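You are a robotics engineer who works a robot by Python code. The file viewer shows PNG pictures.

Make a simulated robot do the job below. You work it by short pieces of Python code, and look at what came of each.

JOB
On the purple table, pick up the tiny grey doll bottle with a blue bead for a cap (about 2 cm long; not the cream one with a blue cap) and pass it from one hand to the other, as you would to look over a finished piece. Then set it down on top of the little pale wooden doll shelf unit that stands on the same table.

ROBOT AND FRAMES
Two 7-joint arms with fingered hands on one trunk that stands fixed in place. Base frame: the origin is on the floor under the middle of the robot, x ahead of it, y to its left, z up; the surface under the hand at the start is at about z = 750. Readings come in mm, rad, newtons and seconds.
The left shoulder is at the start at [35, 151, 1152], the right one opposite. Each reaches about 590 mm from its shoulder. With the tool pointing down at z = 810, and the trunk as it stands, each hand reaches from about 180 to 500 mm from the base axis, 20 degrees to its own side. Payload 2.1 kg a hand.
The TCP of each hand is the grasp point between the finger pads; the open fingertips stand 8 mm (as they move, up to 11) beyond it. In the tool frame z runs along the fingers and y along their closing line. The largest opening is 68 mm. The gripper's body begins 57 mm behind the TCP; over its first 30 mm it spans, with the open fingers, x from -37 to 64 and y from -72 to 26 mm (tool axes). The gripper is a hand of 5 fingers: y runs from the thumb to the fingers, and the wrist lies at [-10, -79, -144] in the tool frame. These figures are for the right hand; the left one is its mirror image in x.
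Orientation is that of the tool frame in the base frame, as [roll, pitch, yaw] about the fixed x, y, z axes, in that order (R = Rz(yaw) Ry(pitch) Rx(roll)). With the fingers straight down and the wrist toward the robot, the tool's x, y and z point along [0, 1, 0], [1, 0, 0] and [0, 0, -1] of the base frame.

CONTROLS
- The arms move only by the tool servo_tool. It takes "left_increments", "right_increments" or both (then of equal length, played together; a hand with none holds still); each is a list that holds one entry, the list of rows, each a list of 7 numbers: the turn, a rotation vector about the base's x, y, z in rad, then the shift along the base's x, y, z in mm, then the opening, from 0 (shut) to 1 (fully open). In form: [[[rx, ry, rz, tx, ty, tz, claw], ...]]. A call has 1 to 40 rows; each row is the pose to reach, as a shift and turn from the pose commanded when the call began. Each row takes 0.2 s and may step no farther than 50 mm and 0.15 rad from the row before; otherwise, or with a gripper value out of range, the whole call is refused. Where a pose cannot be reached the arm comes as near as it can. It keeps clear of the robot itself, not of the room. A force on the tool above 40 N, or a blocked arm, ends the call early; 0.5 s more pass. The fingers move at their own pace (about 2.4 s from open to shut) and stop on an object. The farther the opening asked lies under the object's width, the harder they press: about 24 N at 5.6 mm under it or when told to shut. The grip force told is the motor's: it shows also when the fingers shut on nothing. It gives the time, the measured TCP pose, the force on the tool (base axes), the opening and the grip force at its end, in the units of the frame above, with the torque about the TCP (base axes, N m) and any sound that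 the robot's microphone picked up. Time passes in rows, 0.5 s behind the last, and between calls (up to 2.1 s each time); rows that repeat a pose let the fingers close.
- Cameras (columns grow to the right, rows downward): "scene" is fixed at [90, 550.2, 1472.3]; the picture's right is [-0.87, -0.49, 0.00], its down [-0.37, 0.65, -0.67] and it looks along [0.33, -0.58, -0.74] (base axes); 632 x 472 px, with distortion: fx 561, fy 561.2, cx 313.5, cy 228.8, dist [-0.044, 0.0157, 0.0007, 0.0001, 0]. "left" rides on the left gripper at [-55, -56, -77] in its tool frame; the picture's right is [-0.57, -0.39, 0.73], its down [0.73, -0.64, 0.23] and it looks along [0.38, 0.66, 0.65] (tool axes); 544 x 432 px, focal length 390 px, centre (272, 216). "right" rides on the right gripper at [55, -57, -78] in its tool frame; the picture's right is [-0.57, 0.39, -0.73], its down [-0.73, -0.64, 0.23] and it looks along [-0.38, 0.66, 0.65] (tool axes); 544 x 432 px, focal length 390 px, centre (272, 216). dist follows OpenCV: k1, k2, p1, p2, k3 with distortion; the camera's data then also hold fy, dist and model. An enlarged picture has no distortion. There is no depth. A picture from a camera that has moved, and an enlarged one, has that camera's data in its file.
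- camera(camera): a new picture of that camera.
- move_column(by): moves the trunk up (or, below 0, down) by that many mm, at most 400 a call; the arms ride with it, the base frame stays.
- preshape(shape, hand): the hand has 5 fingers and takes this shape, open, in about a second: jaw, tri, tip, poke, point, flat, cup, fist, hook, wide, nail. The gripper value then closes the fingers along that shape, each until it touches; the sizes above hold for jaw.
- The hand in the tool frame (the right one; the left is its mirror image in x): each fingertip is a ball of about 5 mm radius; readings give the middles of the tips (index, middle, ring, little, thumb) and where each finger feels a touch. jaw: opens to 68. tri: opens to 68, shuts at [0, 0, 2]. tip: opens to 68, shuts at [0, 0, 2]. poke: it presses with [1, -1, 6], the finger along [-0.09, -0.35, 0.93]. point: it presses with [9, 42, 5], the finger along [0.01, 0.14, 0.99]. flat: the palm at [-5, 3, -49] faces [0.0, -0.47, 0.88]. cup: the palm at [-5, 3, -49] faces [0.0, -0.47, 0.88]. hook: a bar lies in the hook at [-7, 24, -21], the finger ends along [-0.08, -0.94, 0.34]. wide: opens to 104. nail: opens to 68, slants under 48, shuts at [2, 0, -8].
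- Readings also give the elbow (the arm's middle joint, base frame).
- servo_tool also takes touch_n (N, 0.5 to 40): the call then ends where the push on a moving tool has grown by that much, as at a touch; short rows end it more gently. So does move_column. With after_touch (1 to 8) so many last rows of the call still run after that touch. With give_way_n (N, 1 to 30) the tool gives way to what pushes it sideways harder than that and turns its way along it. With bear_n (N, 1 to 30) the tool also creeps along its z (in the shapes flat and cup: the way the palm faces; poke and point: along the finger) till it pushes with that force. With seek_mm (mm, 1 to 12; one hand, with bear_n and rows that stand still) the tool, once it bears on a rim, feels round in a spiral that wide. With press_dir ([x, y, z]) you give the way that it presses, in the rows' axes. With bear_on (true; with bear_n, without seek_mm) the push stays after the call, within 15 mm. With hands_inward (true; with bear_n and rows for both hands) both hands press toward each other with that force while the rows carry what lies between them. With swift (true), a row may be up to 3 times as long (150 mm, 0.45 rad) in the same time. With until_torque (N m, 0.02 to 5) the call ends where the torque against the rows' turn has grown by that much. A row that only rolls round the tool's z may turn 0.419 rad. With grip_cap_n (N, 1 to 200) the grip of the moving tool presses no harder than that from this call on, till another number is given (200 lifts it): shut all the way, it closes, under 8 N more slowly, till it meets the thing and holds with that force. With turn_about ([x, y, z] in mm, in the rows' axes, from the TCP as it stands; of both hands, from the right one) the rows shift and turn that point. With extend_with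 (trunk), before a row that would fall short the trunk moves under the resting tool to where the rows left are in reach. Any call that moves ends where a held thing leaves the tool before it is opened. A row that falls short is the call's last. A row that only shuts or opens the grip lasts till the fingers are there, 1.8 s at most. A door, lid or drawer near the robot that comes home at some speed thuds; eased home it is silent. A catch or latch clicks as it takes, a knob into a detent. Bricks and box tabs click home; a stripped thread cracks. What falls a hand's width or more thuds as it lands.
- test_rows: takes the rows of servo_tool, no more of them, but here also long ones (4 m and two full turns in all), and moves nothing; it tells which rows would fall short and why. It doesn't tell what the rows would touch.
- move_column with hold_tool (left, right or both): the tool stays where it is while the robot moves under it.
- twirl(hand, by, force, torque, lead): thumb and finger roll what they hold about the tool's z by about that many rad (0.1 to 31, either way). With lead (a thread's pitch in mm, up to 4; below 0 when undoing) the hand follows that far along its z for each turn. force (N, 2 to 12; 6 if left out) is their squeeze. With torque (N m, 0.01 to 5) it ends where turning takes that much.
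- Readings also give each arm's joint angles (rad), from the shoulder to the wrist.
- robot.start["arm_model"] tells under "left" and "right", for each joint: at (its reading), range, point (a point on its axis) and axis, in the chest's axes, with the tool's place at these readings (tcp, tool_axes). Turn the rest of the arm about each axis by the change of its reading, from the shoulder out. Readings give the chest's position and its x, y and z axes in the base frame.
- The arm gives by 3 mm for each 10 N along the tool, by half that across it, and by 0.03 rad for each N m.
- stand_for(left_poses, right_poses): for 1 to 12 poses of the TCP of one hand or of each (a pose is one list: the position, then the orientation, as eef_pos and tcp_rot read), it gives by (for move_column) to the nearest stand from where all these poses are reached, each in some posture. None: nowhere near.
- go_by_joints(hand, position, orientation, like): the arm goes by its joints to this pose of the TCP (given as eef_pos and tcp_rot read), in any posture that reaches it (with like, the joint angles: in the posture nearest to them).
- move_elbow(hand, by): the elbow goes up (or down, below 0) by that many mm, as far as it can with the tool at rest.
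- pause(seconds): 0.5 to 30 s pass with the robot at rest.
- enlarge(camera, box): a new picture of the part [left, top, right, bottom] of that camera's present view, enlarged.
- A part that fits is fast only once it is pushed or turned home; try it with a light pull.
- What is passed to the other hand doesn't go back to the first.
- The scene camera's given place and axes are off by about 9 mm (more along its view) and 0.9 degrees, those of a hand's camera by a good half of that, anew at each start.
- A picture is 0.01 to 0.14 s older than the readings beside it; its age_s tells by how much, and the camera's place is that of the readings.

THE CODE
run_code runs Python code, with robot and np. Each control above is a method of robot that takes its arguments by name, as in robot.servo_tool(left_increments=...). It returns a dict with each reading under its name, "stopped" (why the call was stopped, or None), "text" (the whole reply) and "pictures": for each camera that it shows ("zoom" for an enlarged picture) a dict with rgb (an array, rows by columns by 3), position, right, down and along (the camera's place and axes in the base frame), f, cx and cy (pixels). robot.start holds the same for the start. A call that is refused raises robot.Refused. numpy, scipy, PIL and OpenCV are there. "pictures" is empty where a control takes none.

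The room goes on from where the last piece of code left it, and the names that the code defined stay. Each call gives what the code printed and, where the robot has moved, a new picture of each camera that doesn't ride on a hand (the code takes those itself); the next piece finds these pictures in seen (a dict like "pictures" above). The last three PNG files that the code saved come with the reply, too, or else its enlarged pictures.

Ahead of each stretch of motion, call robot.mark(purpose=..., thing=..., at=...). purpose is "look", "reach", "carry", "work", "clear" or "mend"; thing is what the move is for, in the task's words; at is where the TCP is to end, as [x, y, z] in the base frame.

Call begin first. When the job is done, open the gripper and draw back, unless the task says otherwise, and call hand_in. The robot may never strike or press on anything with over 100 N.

Request:
begin()

```text
The code runs in /workdir/runs/start0.
time_s: 0.0
left_eef_pos: [266.7, 230.2, 966.8]
left_tcp_rot: [-3.139, 0.001, 1.569]
left_wrist_force: [-0.5, 0.4, -0.6]
left_torque: [-0.01, -0.01, 0.01]
left_grip_width: 67.8
left_grip_force: 0.1
left_shape: jaw
left_fingertips: [[-4.4, 38.6, 2.2], [7.4, 38.9, 3.1], [17.7, 39.4, 0.6], [28.3, 36.8, -13.3], [0.0, -39.3, 1.6]]
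left_joint angles: [-0.155, 0.831, 0.344, 2.524, 0.785, -1.602, 0.49]
left_elbow: [28.1, 318.2, 1010.8]
right_eef_pos: [425.6, -5.5, 1074.4]
right_tcp_rot: [-3.14, 0.002, 1.569]
right_wrist_force: [-0.3, -0.1, 0.5]
right_torque: [-0.01, -0.01, 0.03]
right_grip_width: 67.8
right_grip_force: 0.1
right_shape: jaw
right_fingertips: [[4.2, 38.1, 1.2], [-6.9, 38.8, 2.5], [-18.0, 38.9, -0.2], [-28.1, 37.1, -11.7], [-0.4, -38.7, 1.1]]
right_joint angles: [1.621, 0.279, -1.241, 1.501, -2.211, 1.625, -2.046]
right_elbow: [252.0, -185.5, 1158.5]
trunk travel left (down, up): [-392.0, 511.0]
chest position: [19.6, 1.8, 1154.4]
chest axes: [[0.9976, 0.0003, -0.0697], [-0.0004, 1.0, -0.0013], [0.0697, 0.0013, 0.9976]]
at 0 s; pictures: scene
```

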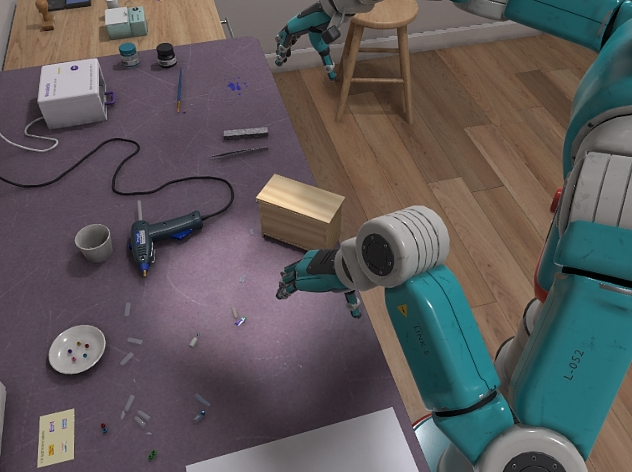

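```python
from PIL import Image
import json
print(robot.start.keys())
print(robot.start['arm_model'])
p=robot.start['pictures']['scene']
print({k:v for k,v in p.items() if k!='rgb'})
def sv(p,n): Image.fromarray(np.asarray(p['rgb']).astype('uint8')).save(n)
Z={}
for n,b in dict(a=[80,285,280,472],b=[170,290,270,365],c=[160,375,260,450]).items():
    r=robot.enlarge(camera='scene',box=b); Z[n]=r['pictures']['zoom']; sv(Z[n],n+'.png'); print({k:v for k,v in Z[n].items() if k!='rgb'}, Z[n]['rgb'].shape)
```

```text
dict_keys(['stopped', 'text', 'time_s', 'left_eef_pos', 'left_tcp_rot', 'left_wrist_force', 'left_torque', 'left_grip_width', 'left_grip_force', 'left_shape', 'left_fingertips', 'left_joint angles', 'left_elbow', 'right_eef_pos', 'right_tcp_rot', 'right_wrist_force', 'right_torque', 'right_grip_width', 'right_grip_force', 'right_shape', 'right_fingertips', 'right_joint angles', 'right_elbow', 'trunk travel left (down, up)', 'chest position', 'chest axes', 'pictures', 'arm_model'])
{'left': {'at': [-0.15499, 0.83095, 0.34331, 2.52322, 0.78453, -1.60204, 0.48991], 'range': [[-1.15192, 2.96706], [-0.40143, 2.56563], [-2.56563, 2.56563], [0.03491, 2.51327], [-2.86234, 2.86234], [-2.00713, 2.00713], [-3.00197, 3.00197]], 'point': [[15.7, 90.2, 0.2], [15.7, 149.4, 0.2], [9.0, 197.8, -43.4], [18.0, 316.6, -142.5], [78.1, 301.8, -111.2], [166.4, 237.2, -28.6], [202.6, 237.3, -70.1]], 'axis': [[0.0001, -1.0, -0.0013], [0.9886, 0.0003, -0.1506], [0.1016, -0.7394, 0.6655], [0.228, -0.6339, -0.7391], [-0.6441, 0.471, -0.6027], [-0.3545, -0.882, -0.3104], [-0.6573, -0.001, 0.7536]], 'slides': [False, False, False, False, False, False, False], 'tcp': [255.7, 227.5, -166.4], 'tool_axes': [[-0.0002, 1.0, 0.0012], [0.9974, 0.0001, 0.0714], [0.0714, 0.0012, -0.9974]]}, 'right': {'at':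 [1.62159, 0.2789, -1.24023, 1.50151, -2.21203, 1.62438, -2.04587], 'range': [[-1.15192, 2.96706], [-0.40143, 2.56563], [-2.56563, 2.56563], [0.03491, 2.51327], [-2.86234, 2.86234], [-2.00713, 2.00713], [-3.00197, 3.00197]], 'point': [[15.7, -93.1, -0.1], [15.7, -152.3, -0.2], [78.6, -170.4, 3.3], [231.5, -189.4, 19.8], [275.2, -140.7, 42.6], [317.5, -19.0, 89.5], [353.7, -18.9, 48.1]], 'axis': [[0.0001, -1.0, -0.0013], [0.0545, 0.0013, -0.9985], [0.9599, -0.2753, 0.052], [-0.1408, -0.3133, 0.9392], [0.3081, 0.8876, 0.3423], [-0.6698, 0.4579, -0.5845], [0.6581, 0.0015, -0.753]], 'slides': [False, False, False, False, False, False, False], 'tcp': [406.9, -8.9, -48.2], 'tool_axes': [[-0.0006, 1.0, 0.0015], [0.9974, 0.0005, 0.0724], [0.0724, 0.0015, -0.9974]]}}
{'position': array([  90. ,  550.2, 1472.3]), 'right': array([-0.8706, -0.4921,  0.    ]), 'down': array([-0.3664,  0.6482, -0.6675]), 'along': array([ 0.3284, -0.5811, -0.7446]), 'f': 561.0, 'cx': 313.5, 'cy': 228.8, 'fy': 561.2, 'dist': array([-0.044 ,  0.0157,  0.0007,  0.0001,  0.    ]), 'model': 'radial', 'age_s': 0.026}
{'position': array([  90. ,  550.2, 1472.3]), 'right': array([-0.8706, -0.4921,  0.    ]), 'down': array([-0.3664,  0.6482, -0.6675]), 'along': array([ 0.3284, -0.5811, -0.7446]), 'f': 1393.5, 'cx': 651.6, 'cy': -139.7, 'age_s': 0.026} (472, 632, 3)
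{'position': array([  90. ,  550.2, 1472.3]), 'right': array([-0.8706, -0.4921,  0.    ]), 'down': array([-0.3664,  0.6482, -0.6675]), 'along': array([ 0.3284, -0.5811, -0.7446]), 'f': 3509.4, 'cx': 903.1, 'cy': -383.2, 'age_s': 0.026} (472, 632, 3)
{'position': array([  90. ,  550.2, 1472.3]), 'right': array([-0.8706, -0.4921,  0.    ]), 'down': array([-0.3664,  0.6482, -0.6675]), 'along': array([ 0.3284, -0.5811, -0.7446]), 'f': 3467.0, 'cx': 960.4, 'cy': -906.0, 'age_s': 0.026} (472, 632, 3)
at 0 s; pictures: a.png, b.png, c.png
```

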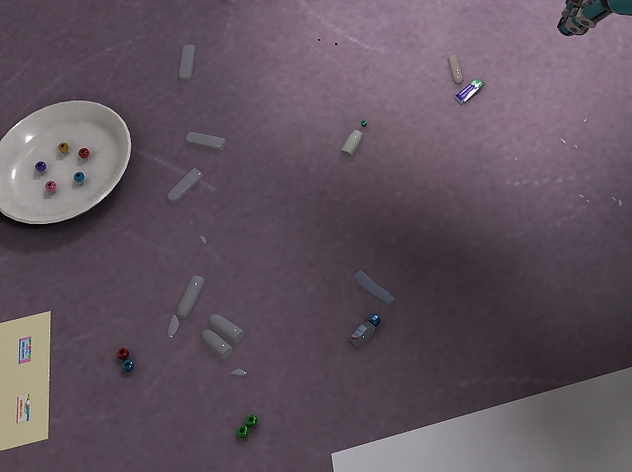

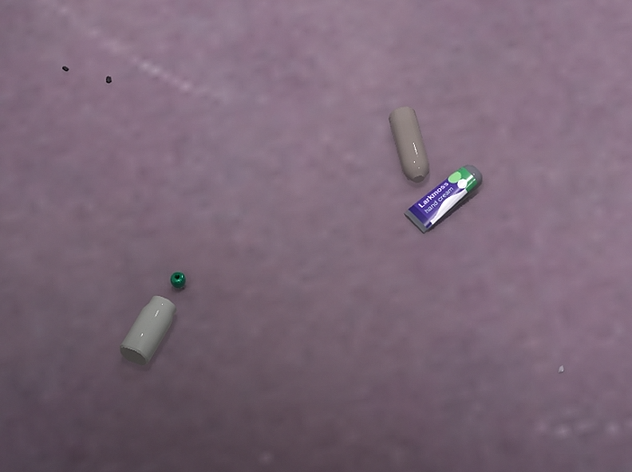

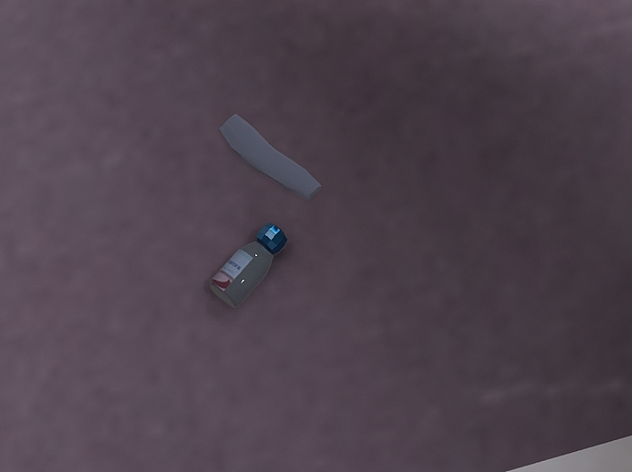

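```python
L0=robot.camera(camera='left')['pictures']['left']; R0=robot.camera(camera='right')['pictures']['right']
sv(L0,'l0.png'); sv(R0,'r0.png')
for q in (L0,R0): print({k:v for k,v in q.items() if k!='rgb'})
r=robot.enlarge(camera='scene',box=[230,160,370,265]); Z['s']=r['pictures']['zoom']; sv(Z['s'],'s.png')
```

```text
{'position': array([ 210.1,  174.9, 1045.5]), 'right': array([-0.3864, -0.5673, -0.7273]), 'down': array([-0.6413,  0.7319, -0.2302]), 'along': array([ 0.6629,  0.3773, -0.6467]), 'f': 390.0, 'cx': 272.0, 'cy': 216.0, 'age_s': 0.044}
{'position': array([ 368.4,   48.4, 1153.9]), 'right': array([ 0.3887, -0.5645,  0.7282]), 'down': array([-0.64  , -0.7339, -0.2274]), 'along': array([ 0.6628, -0.3777, -0.6465]), 'f': 390.0, 'cx': 272.0, 'cy': 216.0, 'age_s': 0.029}
at 0 s; pictures: l0.png, r0.png, s.png
```

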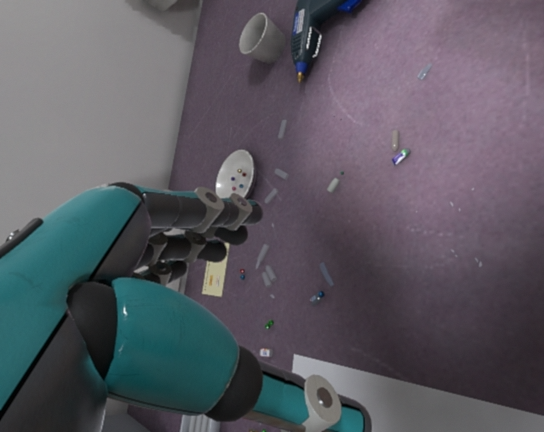

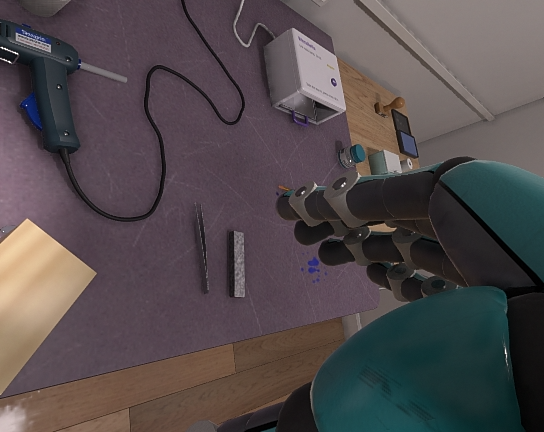

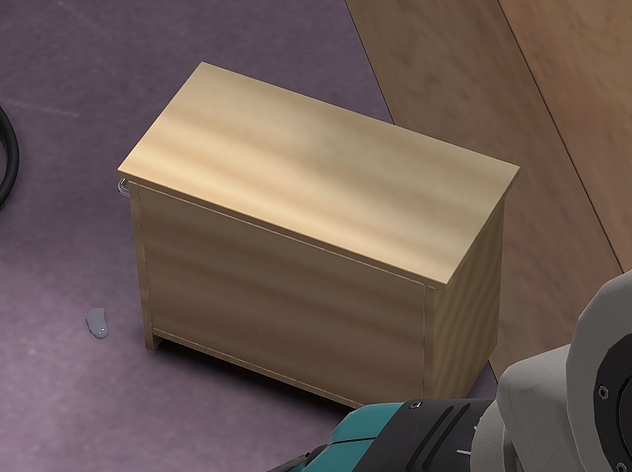

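```python
import cv2
from scipy.spatial.transform import Rotation as Rot
np.set_printoptions(precision=3,suppress=True,linewidth=160)
def ray(p,u,v):
    x=(u-p['cx'])/p['f']; y=(v-p['cy'])/p.get('fy',p['f'])
    if 'dist' in p:
        K=np.array([[p['f'],0,p['cx']],[0,p['fy'],p['cy']],[0,0,1]])
        x,y=cv2.undistortPoints(np.array([[[u,v]]],float),K,np.array(p['dist']))[0,0]
    d=np.array(p['along'])+x*np.array(p['right'])+y*np.array(p['down'])
    return np.array(p['position'],float),d/np.linalg.norm(d)
def onz(p,u,v,z):
    o,d=ray(p,u,v); return o+d*(z-o[2])/d[2]
def tri(*obs):
    A=np.zeros((3,3));b=np.zeros(3);rs=[ray(*o) for o in obs]
    for o,d in rs:
        M=np.eye(3)-np.outer(d,d);A+=M;b+=M@o
    x=np.linalg.solve(A,b)
    return x,np.array([np.linalg.norm(np.cross(x-o,d)) for o,d in rs])
def proj(p,X):
    d=np.array(X)-p['position']; z=d@p['along']
    return np.array([p['cx']+p['f']*(d@p['right'])/z,p['cy']+p['f']*(d@p['down'])/z])
def zoom(cam,box,name):
    p=robot.enlarge(camera=cam,box=[int(round(b)) for b in box])['pictures']['zoom']; Z[name]=p; sv(p,name+'.png'); return p
zoom('left',[275,255,365,327],'l0a')
zoom('left',[225,320,315,392],'l0b')
zoom('left',[380,40,470,112],'l0c')
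print(onz(Z['c'],247,270,754),onz(Z['c'],271,238,754),onz(Z['c'],222,298,754))
print(onz(L0,318,297,754))
```

```text
[373.513 357.887 754.   ] [373.355 349.669 754.   ] [374.389 365.411 754.   ]
[390.96  347.641 754.   ]
at 0 s; pictures: l0a.png, l0b.png, l0c.png
```

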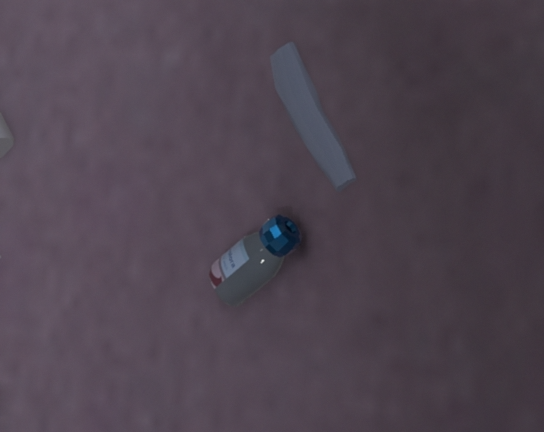

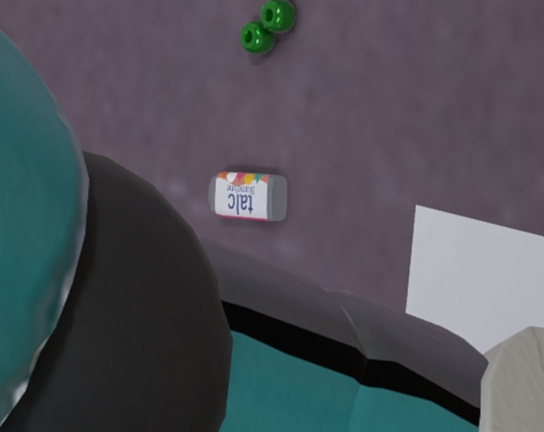

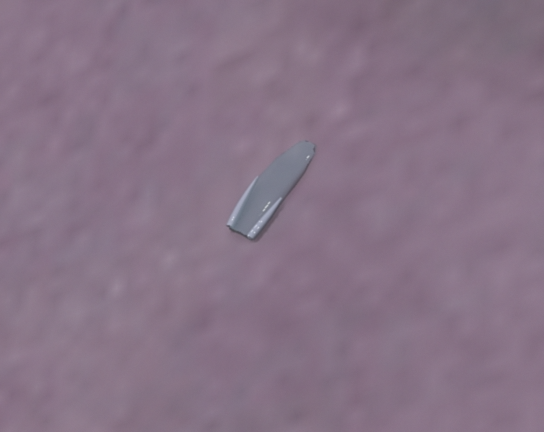

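```python
def mosaic(cam,n=3):
    base=robot.camera(camera=cam)['pictures'][cam]
    H,W=base['rgb'].shape[:2]
    f=base['f']*n; cx=base['cx']*n; cy=base['cy']*n
    out=np.zeros((H*n,W*n,3),np.uint8)
    for i in range(n):
        for j in range(n):
            box=[max(0,int(j*W/n)-4),max(0,int(i*H/n)-3),min(W,int((j+1)*W/n)+4),min(H,int((i+1)*H/n)+3)]
            p=robot.enlarge(camera=cam,box=box)['pictures']['zoom']
            s=f/p['f']; M=np.array([[s,0,cx-s*p['cx']],[0,s,cy-s*p['cy']]])
            w=cv2.warpAffine(np.asarray(p['rgb']).astype('uint8'),M,(W*n,H*n),flags=cv2.INTER_CUBIC,borderMode=cv2.BORDER_REPLICATE)
            m=cv2.warpAffine(np.ones(p['rgb'].shape[:2],np.uint8),M,(W*n,H*n),flags=cv2.INTER_NEAREST)>0
            out[m]=w[m]
    return dict(rgb=out,position=np.array(base['position']),right=np.array(base['right']),down=np.array(base['down']),along=np.array(base['along']),f=f,cx=cx,cy=cy)
MS0=mosaic('scene',3); ML0=mosaic('left',3); MR0=mosaic('right',3)
sv(MS0,'ms0.png');sv(ML0,'ml0.png');sv(MR0,'mr0.png')
```

```text
at 0 s; pictures: ms0.png, ml0.png, mr0.png
```

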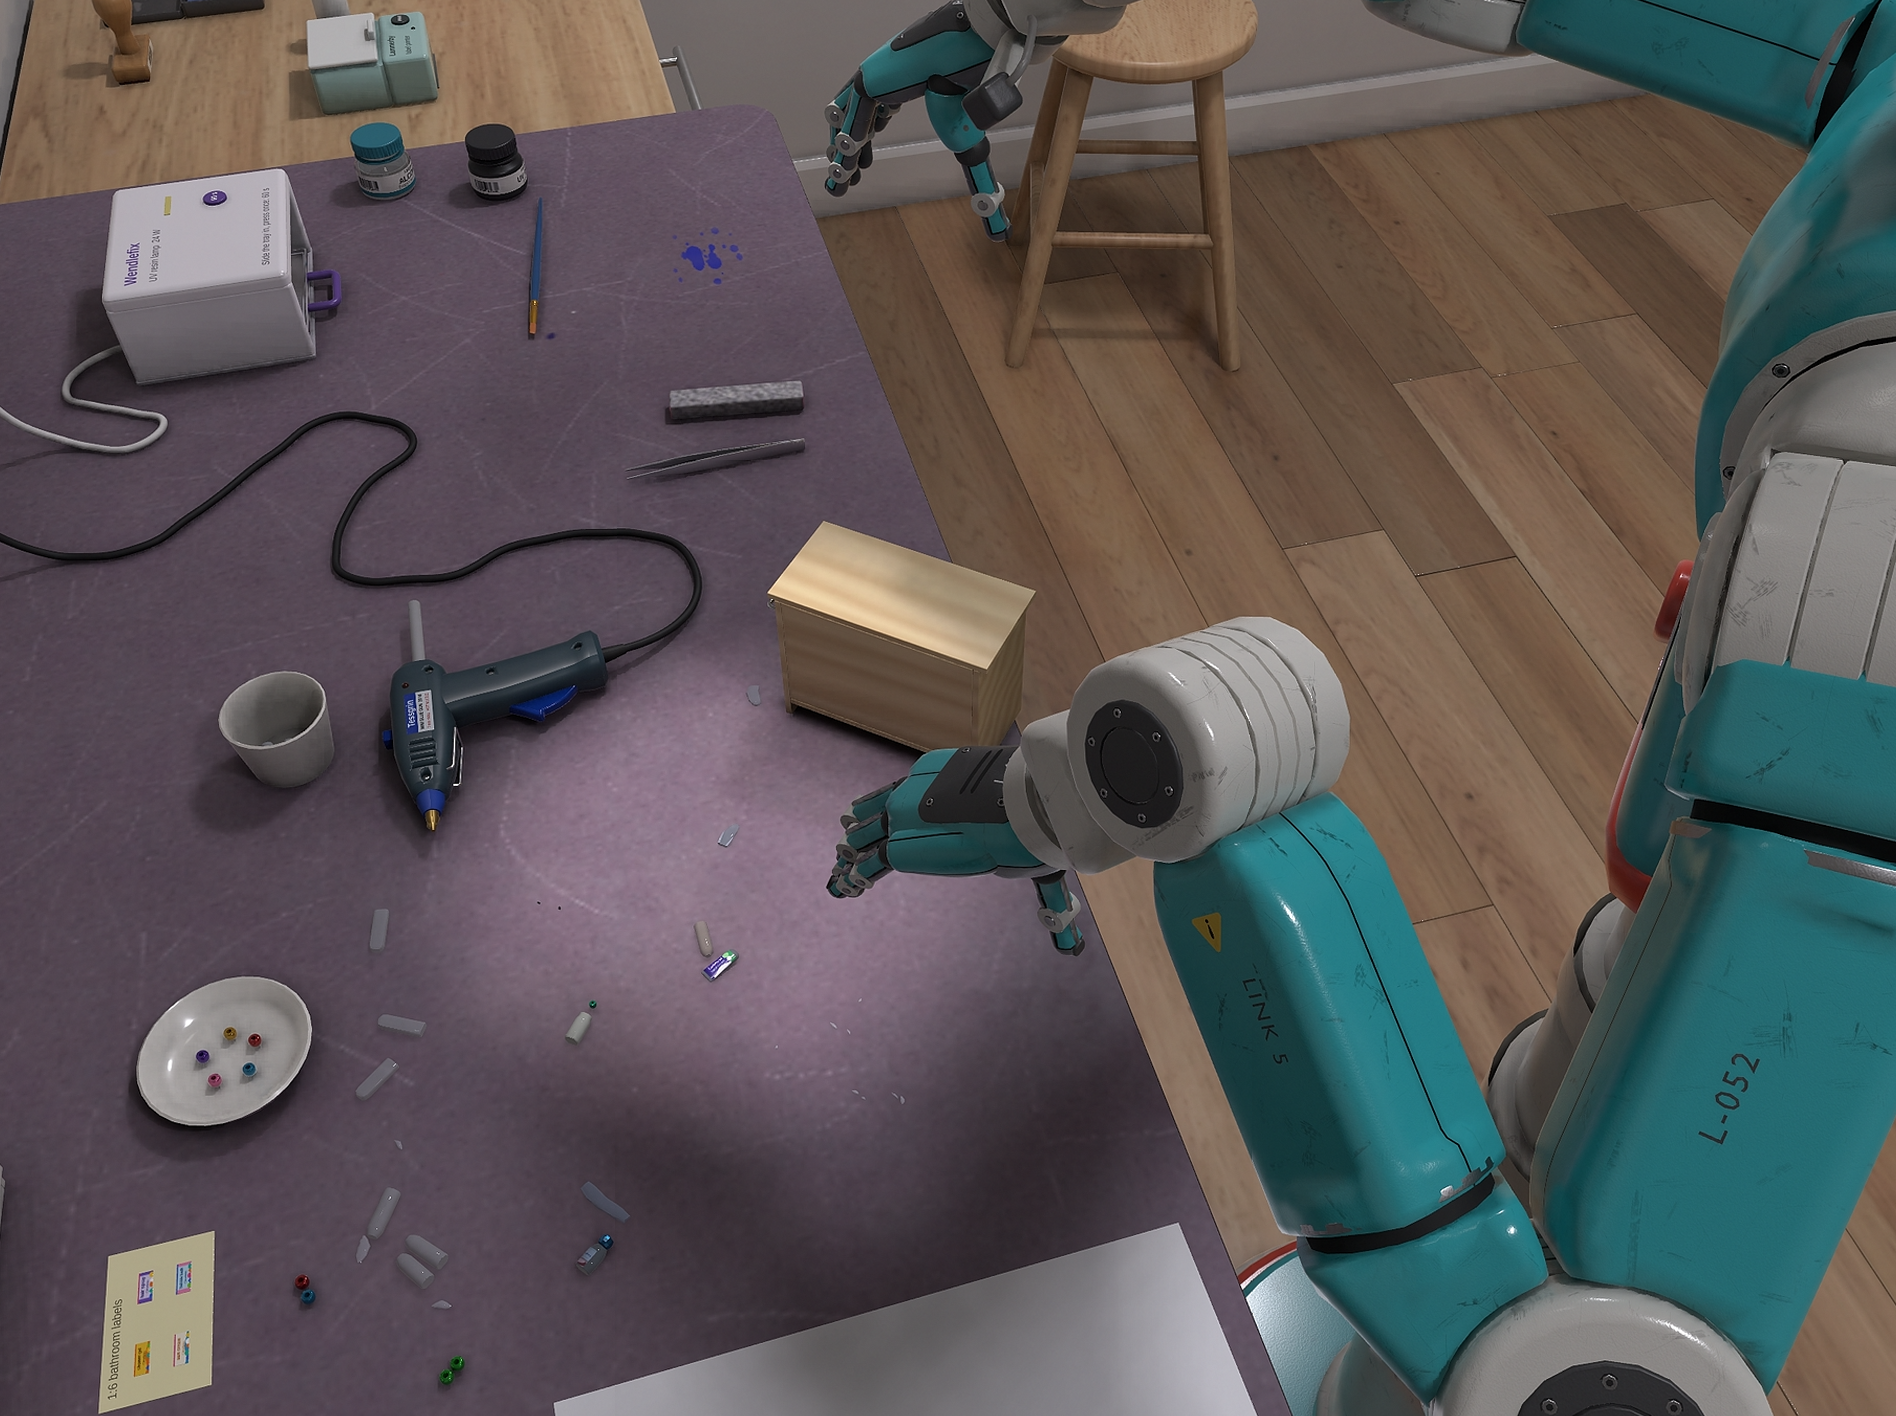

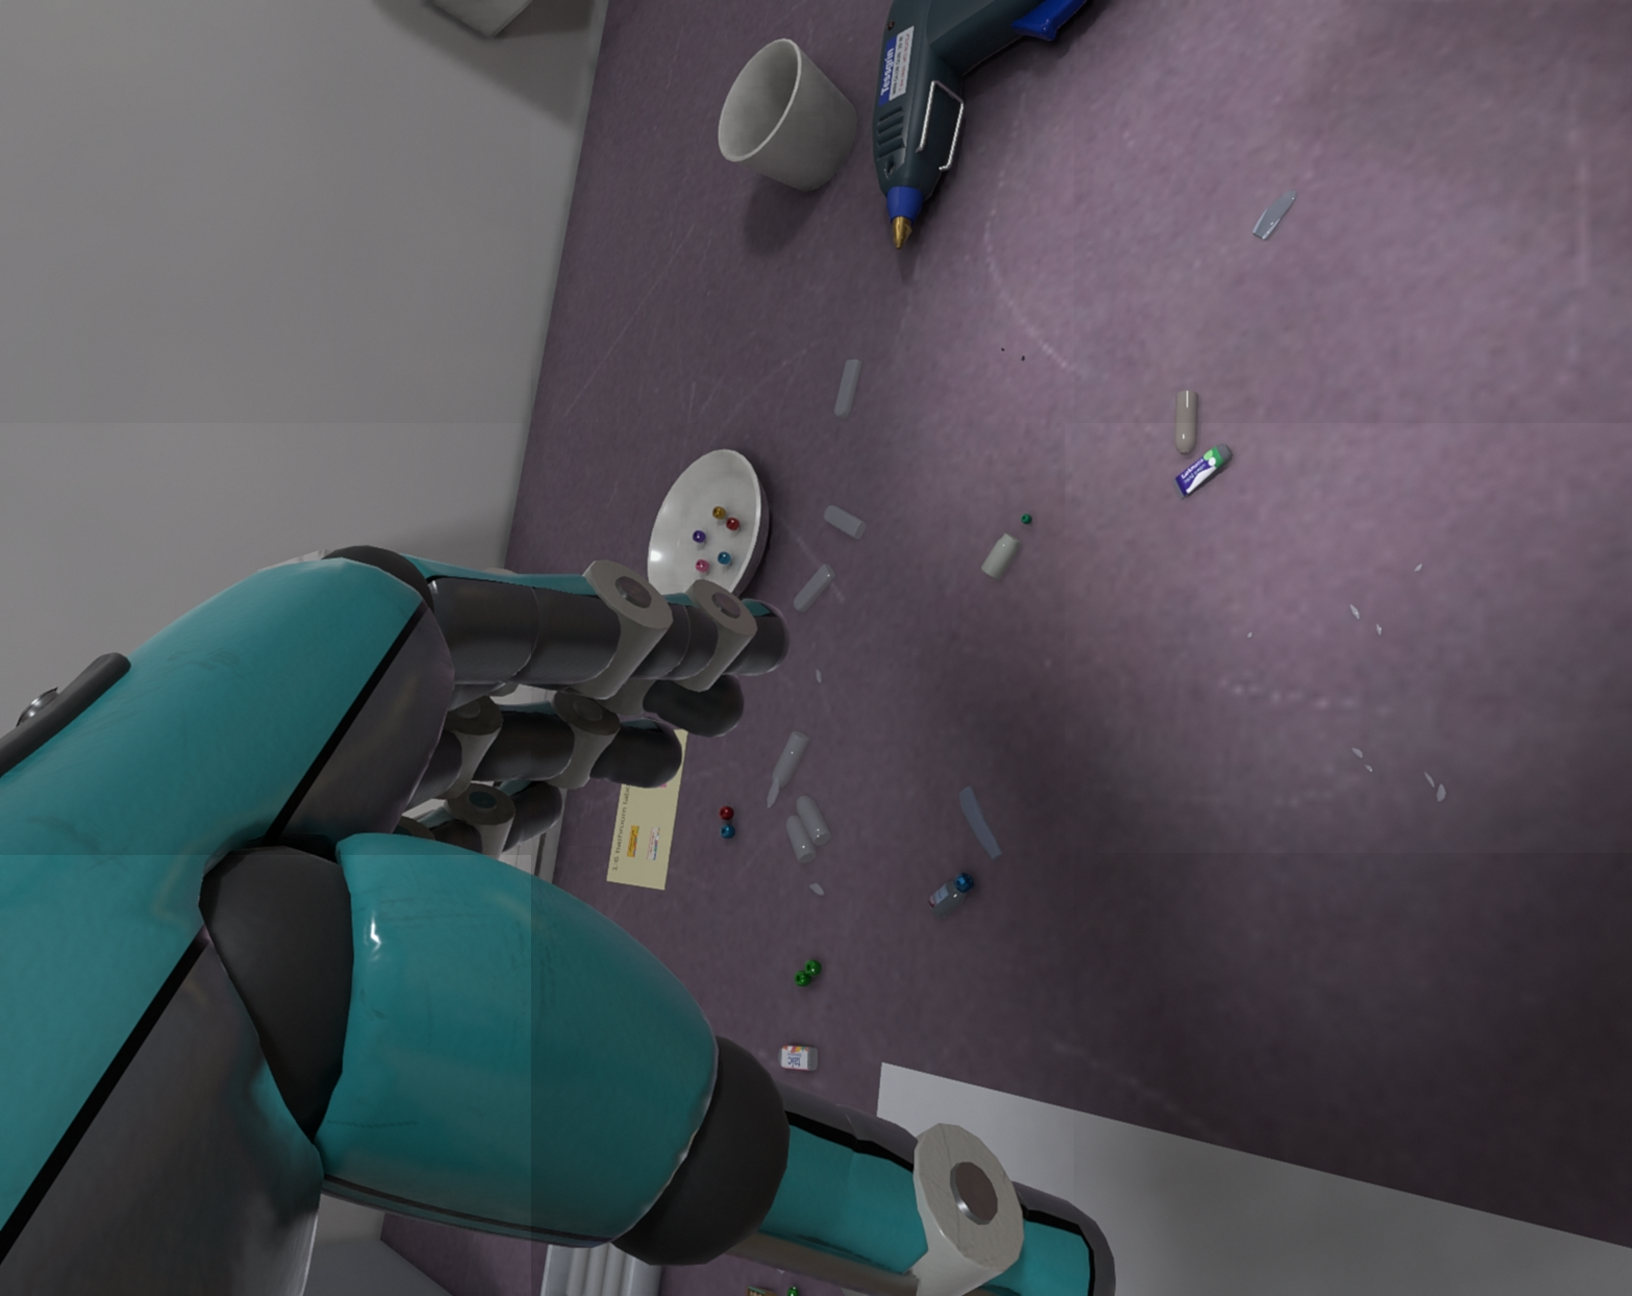

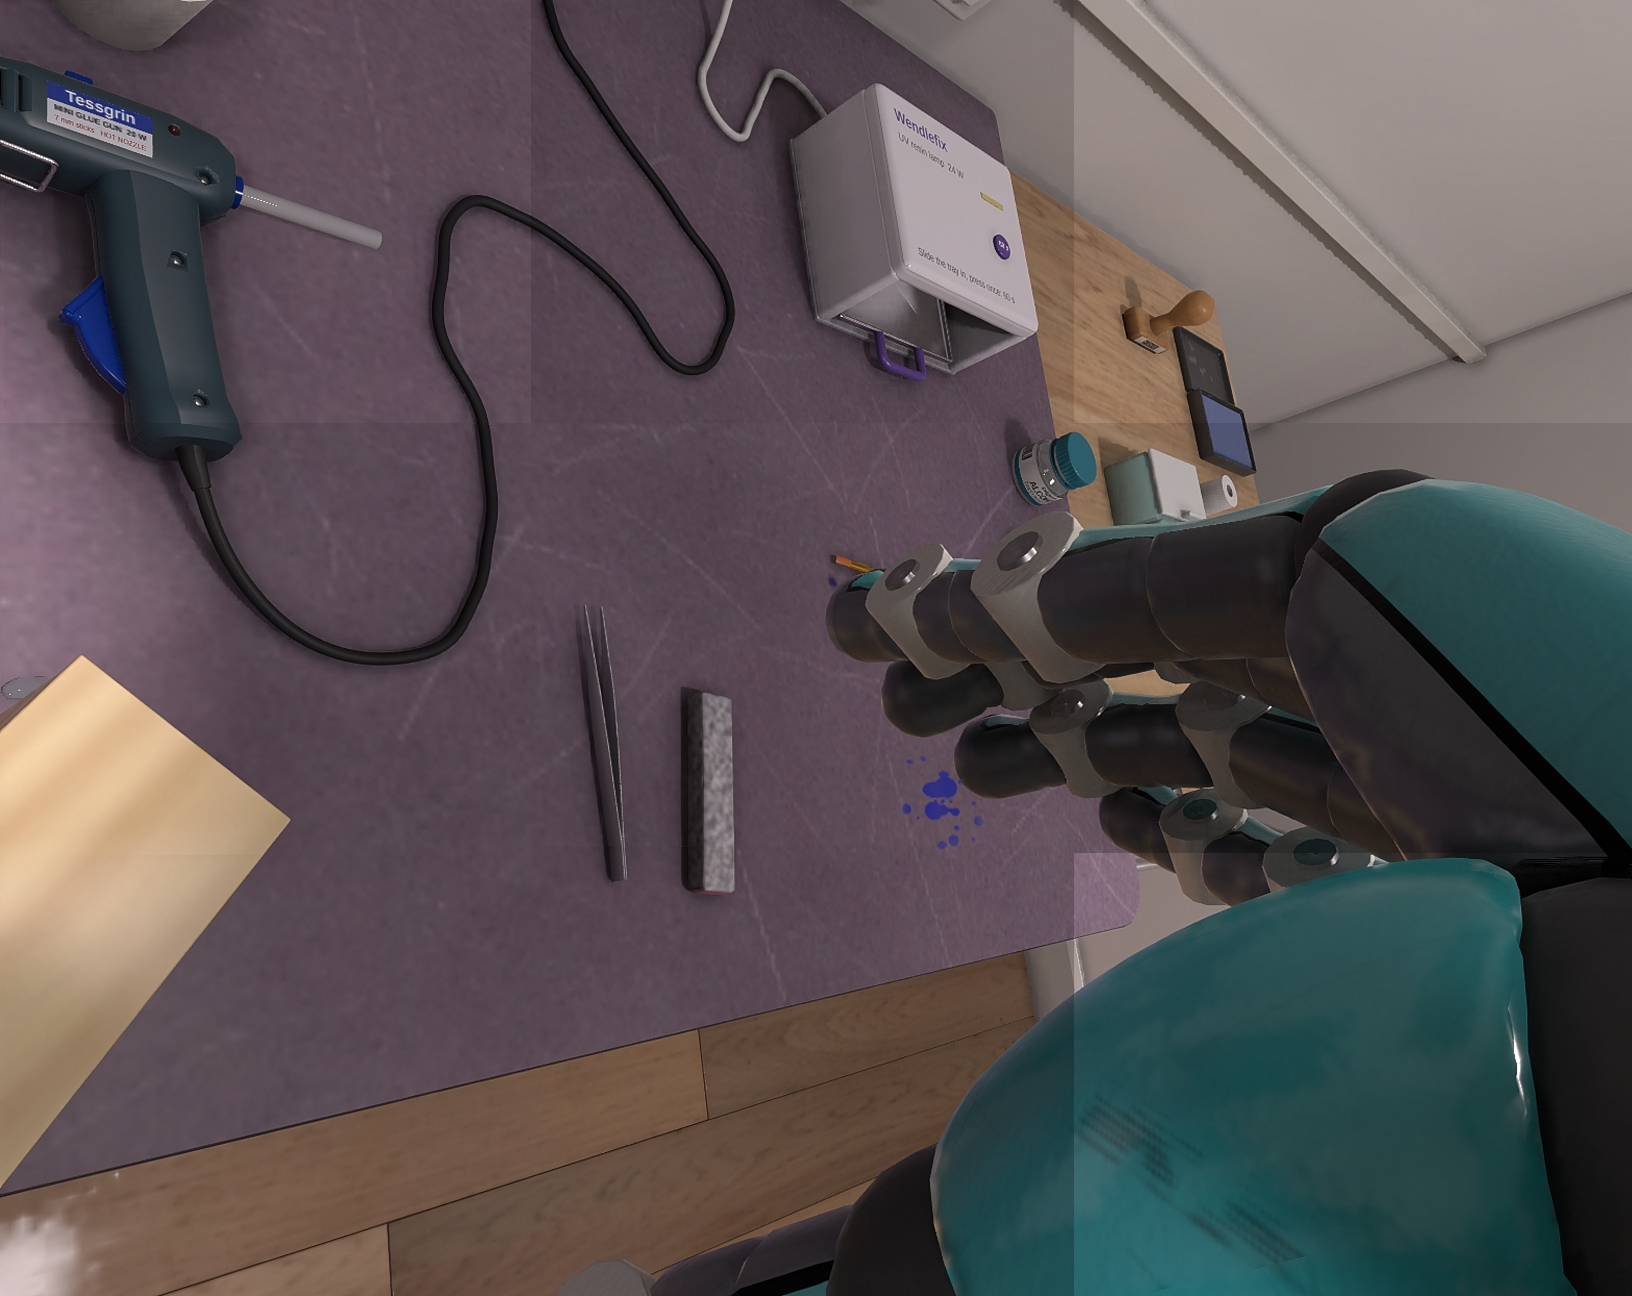

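```python
from scipy.optimize import least_squares
S=robot.start
def pose(r,h): return np.array(r[h+'_eef_pos'],float),Rot.from_euler('xyz',r[h+'_tcp_rot']).as_matrix()
def camR(p): 
    M=np.array([p['right'],p['down'],p['along']]).T; u,_,vt=np.linalg.svd(M); return u@vt
CAL={'scene':np.zeros(6),'left':np.zeros(6),'right':np.zeros(6)}
def corr(p,cam,c=None):
    c=CAL[cam] if c is None else c
    R=camR(p); R2=R@Rot.from_rotvec(c[3:]).as_matrix()
    q=dict(p); q['position']=np.array(p['position'])+R@c[:3]; q['right'],q['down'],q['along']=R2.T
    return q
V={'S0':(MS0,'scene'),'L0':(ML0,'left'),'R0':(MR0,'right')}
OBS={
'gb':[('S0',593,1004),('L0',1026.5,519)],'sp1':[('S0',539,903),('L0',1002.5,349.5)],'sp2':[('S0',559.5,908),('L0',1023.5,358)],
'red':[('S0',302.5,1282),('L0',727,813)],'blue':[('S0',307.5,1297),('L0',727.5,831)],
'g1':[('S0',457,1363.5),('L0',813.5,967.5)],'g2':[('S0',447,1377),('L0',803,978.5)],
'paper':[('S0',554,1403),('L0',882,1063)],'n1':[('S0',211,1385),('L0',664,889)],'n2':[('S0',99,1412),('L0',607,881)],
'bead':[('S0',606,1241),('L0',964,882)],'noz':[('S0',432,830),('L0',899,247)],
'dy':[('S0',230,1034),('L0',719,513)],'dr':[('S0',255,1040),('L0',733,524)],'dp':[('S0',202,1056),('L0',699,537)],'db':[('S0',249,1069),('L0',724,558)],
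'crumb':[('S0',902,1100),('L0',1441,793)],'led':[('S0',405,685),('L0',891,24),('R0',175,130)],
'shA':[('S0',768,594),('R0',82,655)],'shB':[('S0',825,521),('R0',290,820)],'dot':[('S0',551,336),('R0',832,581)],'dot2':[('S0',717,281),('R0',907,808)],
'uv':[('S0',214,197),('R0',1003,246)],'sc1':[('S0',491,670),('R0',177,260)],'sc2':[('S0',578,645),('R0',200,400)],'sc3':[('S0',428,668),('R0',206,178)]}
FLAT=['sp1','sp2','paper','n1','n2','crumb','dot','dot2']
def tips(r,h):
    P,R=pose(r,h); return np.array(r[h+'_fingertips'])@R.T+P
tl=tips(S,'left'); tr=tips(S,'right')
KNOWN=[('L0',tl[0],752,637,4),('L0',tl[1],711,703,4),('L0',tl[2],650,755,4),('R0',tr[0],866,623,4),('R0',tr[1],918,700,4),('R0',tr[2],991,762,4),('S0',tl[4],1070,942,4),('S0',tr[4],998,230,4)]
ZT=[750,3.0]
def BA(verbose=True):
    names=list(OBS); cams=['scene','left','right']
    X0=np.array([tri(*[(corr(*V[v]),a,b) for v,a,b in OBS[n]])[0] for n in names])
    def res(x):
        c={k:x[6*i:6*i+6] for i,k in enumerate(cams)}; zt=x[18]; X=x[19:].reshape(-1,3)
        C={v:corr(V[v][0],V[v][1],c[V[v][1]]) for v in V}; r=[]
        for n,P in zip(names,X):
            for v,a,b in OBS[n]: r+=list((proj(C[v],P)-[a,b])/1.2)
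            if n in FLAT: r.append((P[2]-zt-0.2)/0.4)
        for v,P,a,b,s in KNOWN: r+=list((proj(C[v],P)-[a,b])/s)
        for k in cams:
            s=1 if k=='scene' else .55
            r+=list(c[k][:3]/(np.array([5,5,8])*s))+list(c[k][3:]/(0.01*s))
        r.append((zt-ZT[0])/ZT[1])
        return np.array(r)
    s=least_squares(res,np.r_[CAL['scene'],CAL['left'],CAL['right'],750,X0.ravel()],x_scale='jac',loss='soft_l1')
    for i,k in enumerate(cams): CAL[k]=s.x[6*i:6*i+6]
    PT=dict(zip(names,s.x[19:].reshape(-1,3)))
    if verbose:
        print(CAL,'zt',s.x[18],'rms',np.sqrt(np.mean(s.fun**2)))
        for v,P,a,b,_ in KNOWN: print(v,proj(corr(*V[v]),P)-[a,b])
    return PT,s.x[18]
PT,zt=BA()
for n in PT: print(n,PT[n])
cs=corr(MS0,'scene'); zs=(PT['shA'][2]+PT['shB'][2])/2
for uv in [(768,594),(825,521),(1036,592),(987,668)]: print(onz(cs,*uv,zs))
c=corr(Z['c'],'scene'); l=corr(Z['l0a'],'left')
print(tri((c,271.5,238.5),(l,280,235)))
print(robot.stand_for(left_poses=[[385,352,752,np.pi,0,np.pi/2]])['text'])
```

```text
{'scene': array([-5.76 , -5.263, 13.983,  0.007, -0.005, -0.004]), 'left': array([  0.448,  -4.832, -10.777,  -0.008,   0.004,   0.   ]), 'right': array([ 0.297, -3.497, 12.055,  0.001,  0.005,  0.009])} zt 750.8374793258419 rms 0.5050055257452556
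L0 [ 2.028 -0.726]
L0 [-2.693  0.485]
L0 [ 0.164 -2.012]
R0 [1.374 0.345]
R0 [-1.146 -2.621]
R0 [-1.251  0.934]
S0 [0.821 0.586]
S0 [ 2.195 -3.268]
gb [467.402 245.797 752.484]
sp1 [529.326 211.338 751.095]
sp2 [518.112 208.459 751.043]
red [490.722 419.312 752.748]
blue [484.221 423.096 752.661]
g1 [409.431 412.952 752.443]
g2 [409.339 419.344 752.698]
paper [364.659 405.071 750.965]
n1 [493.393 470.344 750.964]
n2 [524.708 501.529 751.136]
bead [387.312 339.613 754.326]
noz [599.15  208.856 764.188]
dy [605.918 347.29  757.07 ]
dr [592.88  343.842 757.212]
dp [608.125 362.761 757.268]
db [583.903 356.593 757.337]
crumb [310.382 214.542 751.03 ]
led [669.67  145.974 778.906]
shA [495.627  38.559 842.641]
shB [499.546 -23.77  843.485]
dot [ 831.098 -175.292  751.056]
dot2 [ 767.859 -289.688  751.026]
uv [1064.213 -113.304  824.343]
sc1 [636.868 112.534 776.738]
sc2 [605.781  74.138 778.451]
sc3 [667.425 129.53  777.762]
[494.882  38.864 843.063]
[499.502 -24.183 843.063]
[373.224 -32.531 843.063]
[369.313  28.201 843.063]
(array([387.211, 339.849, 754.079]), array([0.115, 0.115]))
by: -200.0
at 0 s; pictures: scene
```

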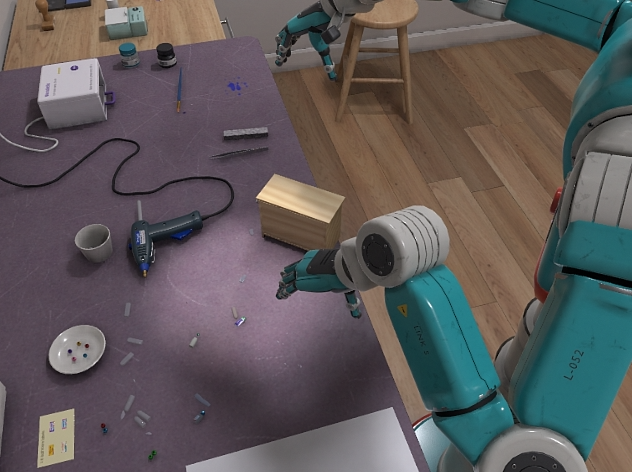

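```python
for uv in [(790,160),(1020,725),(1240,1290)]: print('edge',onz(cs,*uv,750.5))
AM=S['arm_model']
def chest(r): return np.array(r['chest position'],float),np.array(r['chest axes'],float).T
def fk(h,q,ch,full=False):
    m=AM[h]; R=np.eye(3); t=np.zeros(3); pts=[]
    for i in range(7):
        p=np.array(m['point'][i]); a=np.array(m['axis'][i]); a=a/np.linalg.norm(a)
        pts.append(R@p+t)
        Ri=cv2.Rodrigues(a*(q[i]-m['at'][i]))[0]
        t=t+R@(p-Ri@p); R=R@Ri
    P=ch[1]@(R@np.array(m['tcp'])+t)+ch[0]; Rt=ch[1]@R@np.array(m['tool_axes']).T
    if full: return P,Rt,np.array(pts)@ch[1].T+ch[0]
    return P,Rt
ch0=chest(S)
for h in('left','right'):
    print(fk(h,S[h+'_joint angles'],ch0,True),pose(S,h)[0])
def ik(h,P,R,ch,q0,w=0.02):
    rg=np.array(AM[h]['range']); mid=rg.mean(1); half=(rg[:,1]-rg[:,0])/2
    q0=np.clip(q0,rg[:,0]+1e-3,rg[:,1]-1e-3)
    def res(q):
        p,r=fk(h,q,ch)
        return np.r_[p-P,200*Rot.from_matrix(r@R.T).as_rotvec(),w*10*(q-q0),1.0*((q-mid)/half)**6]
    s=least_squares(res,q0,bounds=(rg[:,0],rg[:,1]))
    return s.x,np.linalg.norm(s.fun[:6]),np.min(np.minimum(s.x-rg[:,0],rg[:,1]-s.x))
RD=np.array([[0,1,0],[1,0,0],[0,0,-1.]]).T
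def Rx(d): return Rot.from_euler('x',d,degrees=True).as_matrix()
def Ry(d): return Rot.from_euler('y',d,degrees=True).as_matrix()
def Rz(d): return Rot.from_euler('z',d,degrees=True).as_matrix()
for dz in (0,-50,-80,-110,-140,-170):
    ch=(ch0[0]+[0,0,dz],ch0[1])
    q,e,m=ik('left',np.array([388,352,746.]),Rz(-3)@RD,ch,np.array(S['left_joint angles']))
    print(dz,q,round(e,2),round(m,2),fk('left',q,ch,True)[2][3])
```

```text
edge [ 814.218 -457.496  750.5  ]
edge [371.969 -18.998 750.5  ]
edge [137.148 219.707 750.5  ]
(array([262.993, 229.084, 970.5  ]), array([[-0.   ,  1.   ,  0.003],
       [ 1.   ,  0.   , -0.   ],
       [-0.   ,  0.003, -1.   ]]), array([[  35.24 ,   92.005, 1153.388],
       [  35.216,  151.205, 1153.311],
       [  25.474,  199.548, 1110.222],
       [  27.495,  318.238, 1010.597],
       [  89.609,  303.48 , 1037.71 ],
       [ 183.395,  238.979, 1114.116],
       [ 216.651,  239.02 , 1070.219]])) [266.7 230.2 966.8]
(array([ 422.021,   -7.228, 1077.433]), array([[-0.   ,  1.   ,  0.001],
       [ 1.   ,  0.   , -0.001],
       [-0.001,  0.001, -1.   ]]), array([[  35.293,  -91.295, 1153.327],
       [  35.309, -150.496, 1153.304],
       [  98.307, -168.578, 1152.398],
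       [ 252.001, -187.52 , 1158.117],
       [ 297.212, -138.79 , 1177.675],
       [ 342.743,  -17.011, 1221.227],
       [ 375.875,  -17.009, 1177.331]])) [ 425.6   -5.5 1074.4]
0 [ 0.735  0.519 -0.07   0.241  1.219 -0.564 -1.131] 12.25 0.21 [ 173.155  257.985 1019.492]
-50 [ 0.54   0.566  0.084  0.767  0.871 -0.834 -0.706] 0.0 0.73 [141.358 270.07  951.86 ]
-80 [ 0.471  0.628  0.062  0.991  0.853 -0.943 -0.535] 0.0 0.96 [127.71  280.781 921.698]
-110 [ 0.445  0.686  0.059  1.145  0.852 -1.041 -0.422] 0.0 0.97 [120.811 290.631 896.461]
-140 [ 0.445  0.744  0.055  1.258  0.867 -1.131 -0.334] 0.0 0.88 [117.804 300.12  874.263]
-170 [ 0.468  0.807  0.04   1.342  0.898 -1.211 -0.26 ] 0.0 0.8 [117.28  309.715 854.973]
at 0 s; pictures: none, as the robot has not moved
```

```python
def show(r,hs=('left','right')):
    print('t',r['time_s'],'stopped',r['stopped'])
    for h in hs:
        print(h,'pos',r[h+'_eef_pos'],'rot',r[h+'_tcp_rot'],'F',r[h+'_wrist_force'],'w',r[h+'_grip_width'],'gf',r[h+'_grip_force'])
        print('   tips',r[h+'_fingertips'],'q',r[h+'_joint angles'])
        for k in r:
            if k.startswith(h) and 'touch' in k: print('   ',k,r[k])
robot.mark(purpose='reach',thing='tiny grey doll bottle with a blue bead cap',at=[388,351,750])
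r=robot.move_column(by=-90)
r=robot.preshape(shape='nail',hand='left'); print(r['text']); LAST=r
ML1=mosaic('left',3); sv(ML1,'ml1.png'); RL1=r
```

```text
time_s: 2.5
left_eef_pos: [268.7, 230.1, 870.4]
left_tcp_rot: [-3.109, 0.003, 1.571]
left_wrist_force: [-0.3, 0.5, 0.6]
left_torque: [0.01, -0.01, 0.01]
left_grip_width: 67.9
left_grip_force: 0.1
left_shape: nail
left_fingertips: [[1.0, 38.1, 0.1], [6.8, -1.8, -28.1], [16.5, -5.0, -35.5], [23.4, -5.9, -36.6], [-0.2, -38.8, -0.1]]
left_joint angles: [-0.185, 0.887, 0.353, 2.527, 0.803, -1.557, 0.532]
left_elbow: [29.9, 328.0, 928.6]
right_eef_pos: [425.4, -6.3, 985.5]
right_tcp_rot: [-3.14, 0.002, 1.571]
right_wrist_force: [-1.1, -0.6, 0.5]
right_torque: [-0.03, -0.02, 0.0]
right_grip_width: 67.8
right_grip_force: 0.1
right_shape: jaw
right_fingertips: [[4.2, 38.1, 1.2], [-6.9, 38.8, 2.5], [-18.0, 38.9, -0.2], [-28.1, 37.1, -11.7], [-0.4, -38.7, 1.1]]
right_joint angles: [1.833, 0.332, -1.471, 1.56, -2.035, 1.501, -1.92]
right_elbow: [254.4, -199.4, 1095.7]
trunk travel left (down, up): [-302.0, 601.0]
chest position: [27.3, 0.4, 1064.3]
chest axes: [[0.9939, -0.0001, -0.1103], [0.0, 1.0, -0.0013], [0.1103, 0.0012, 0.9939]]
at 3 s; pictures: scene, ml1.png
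```

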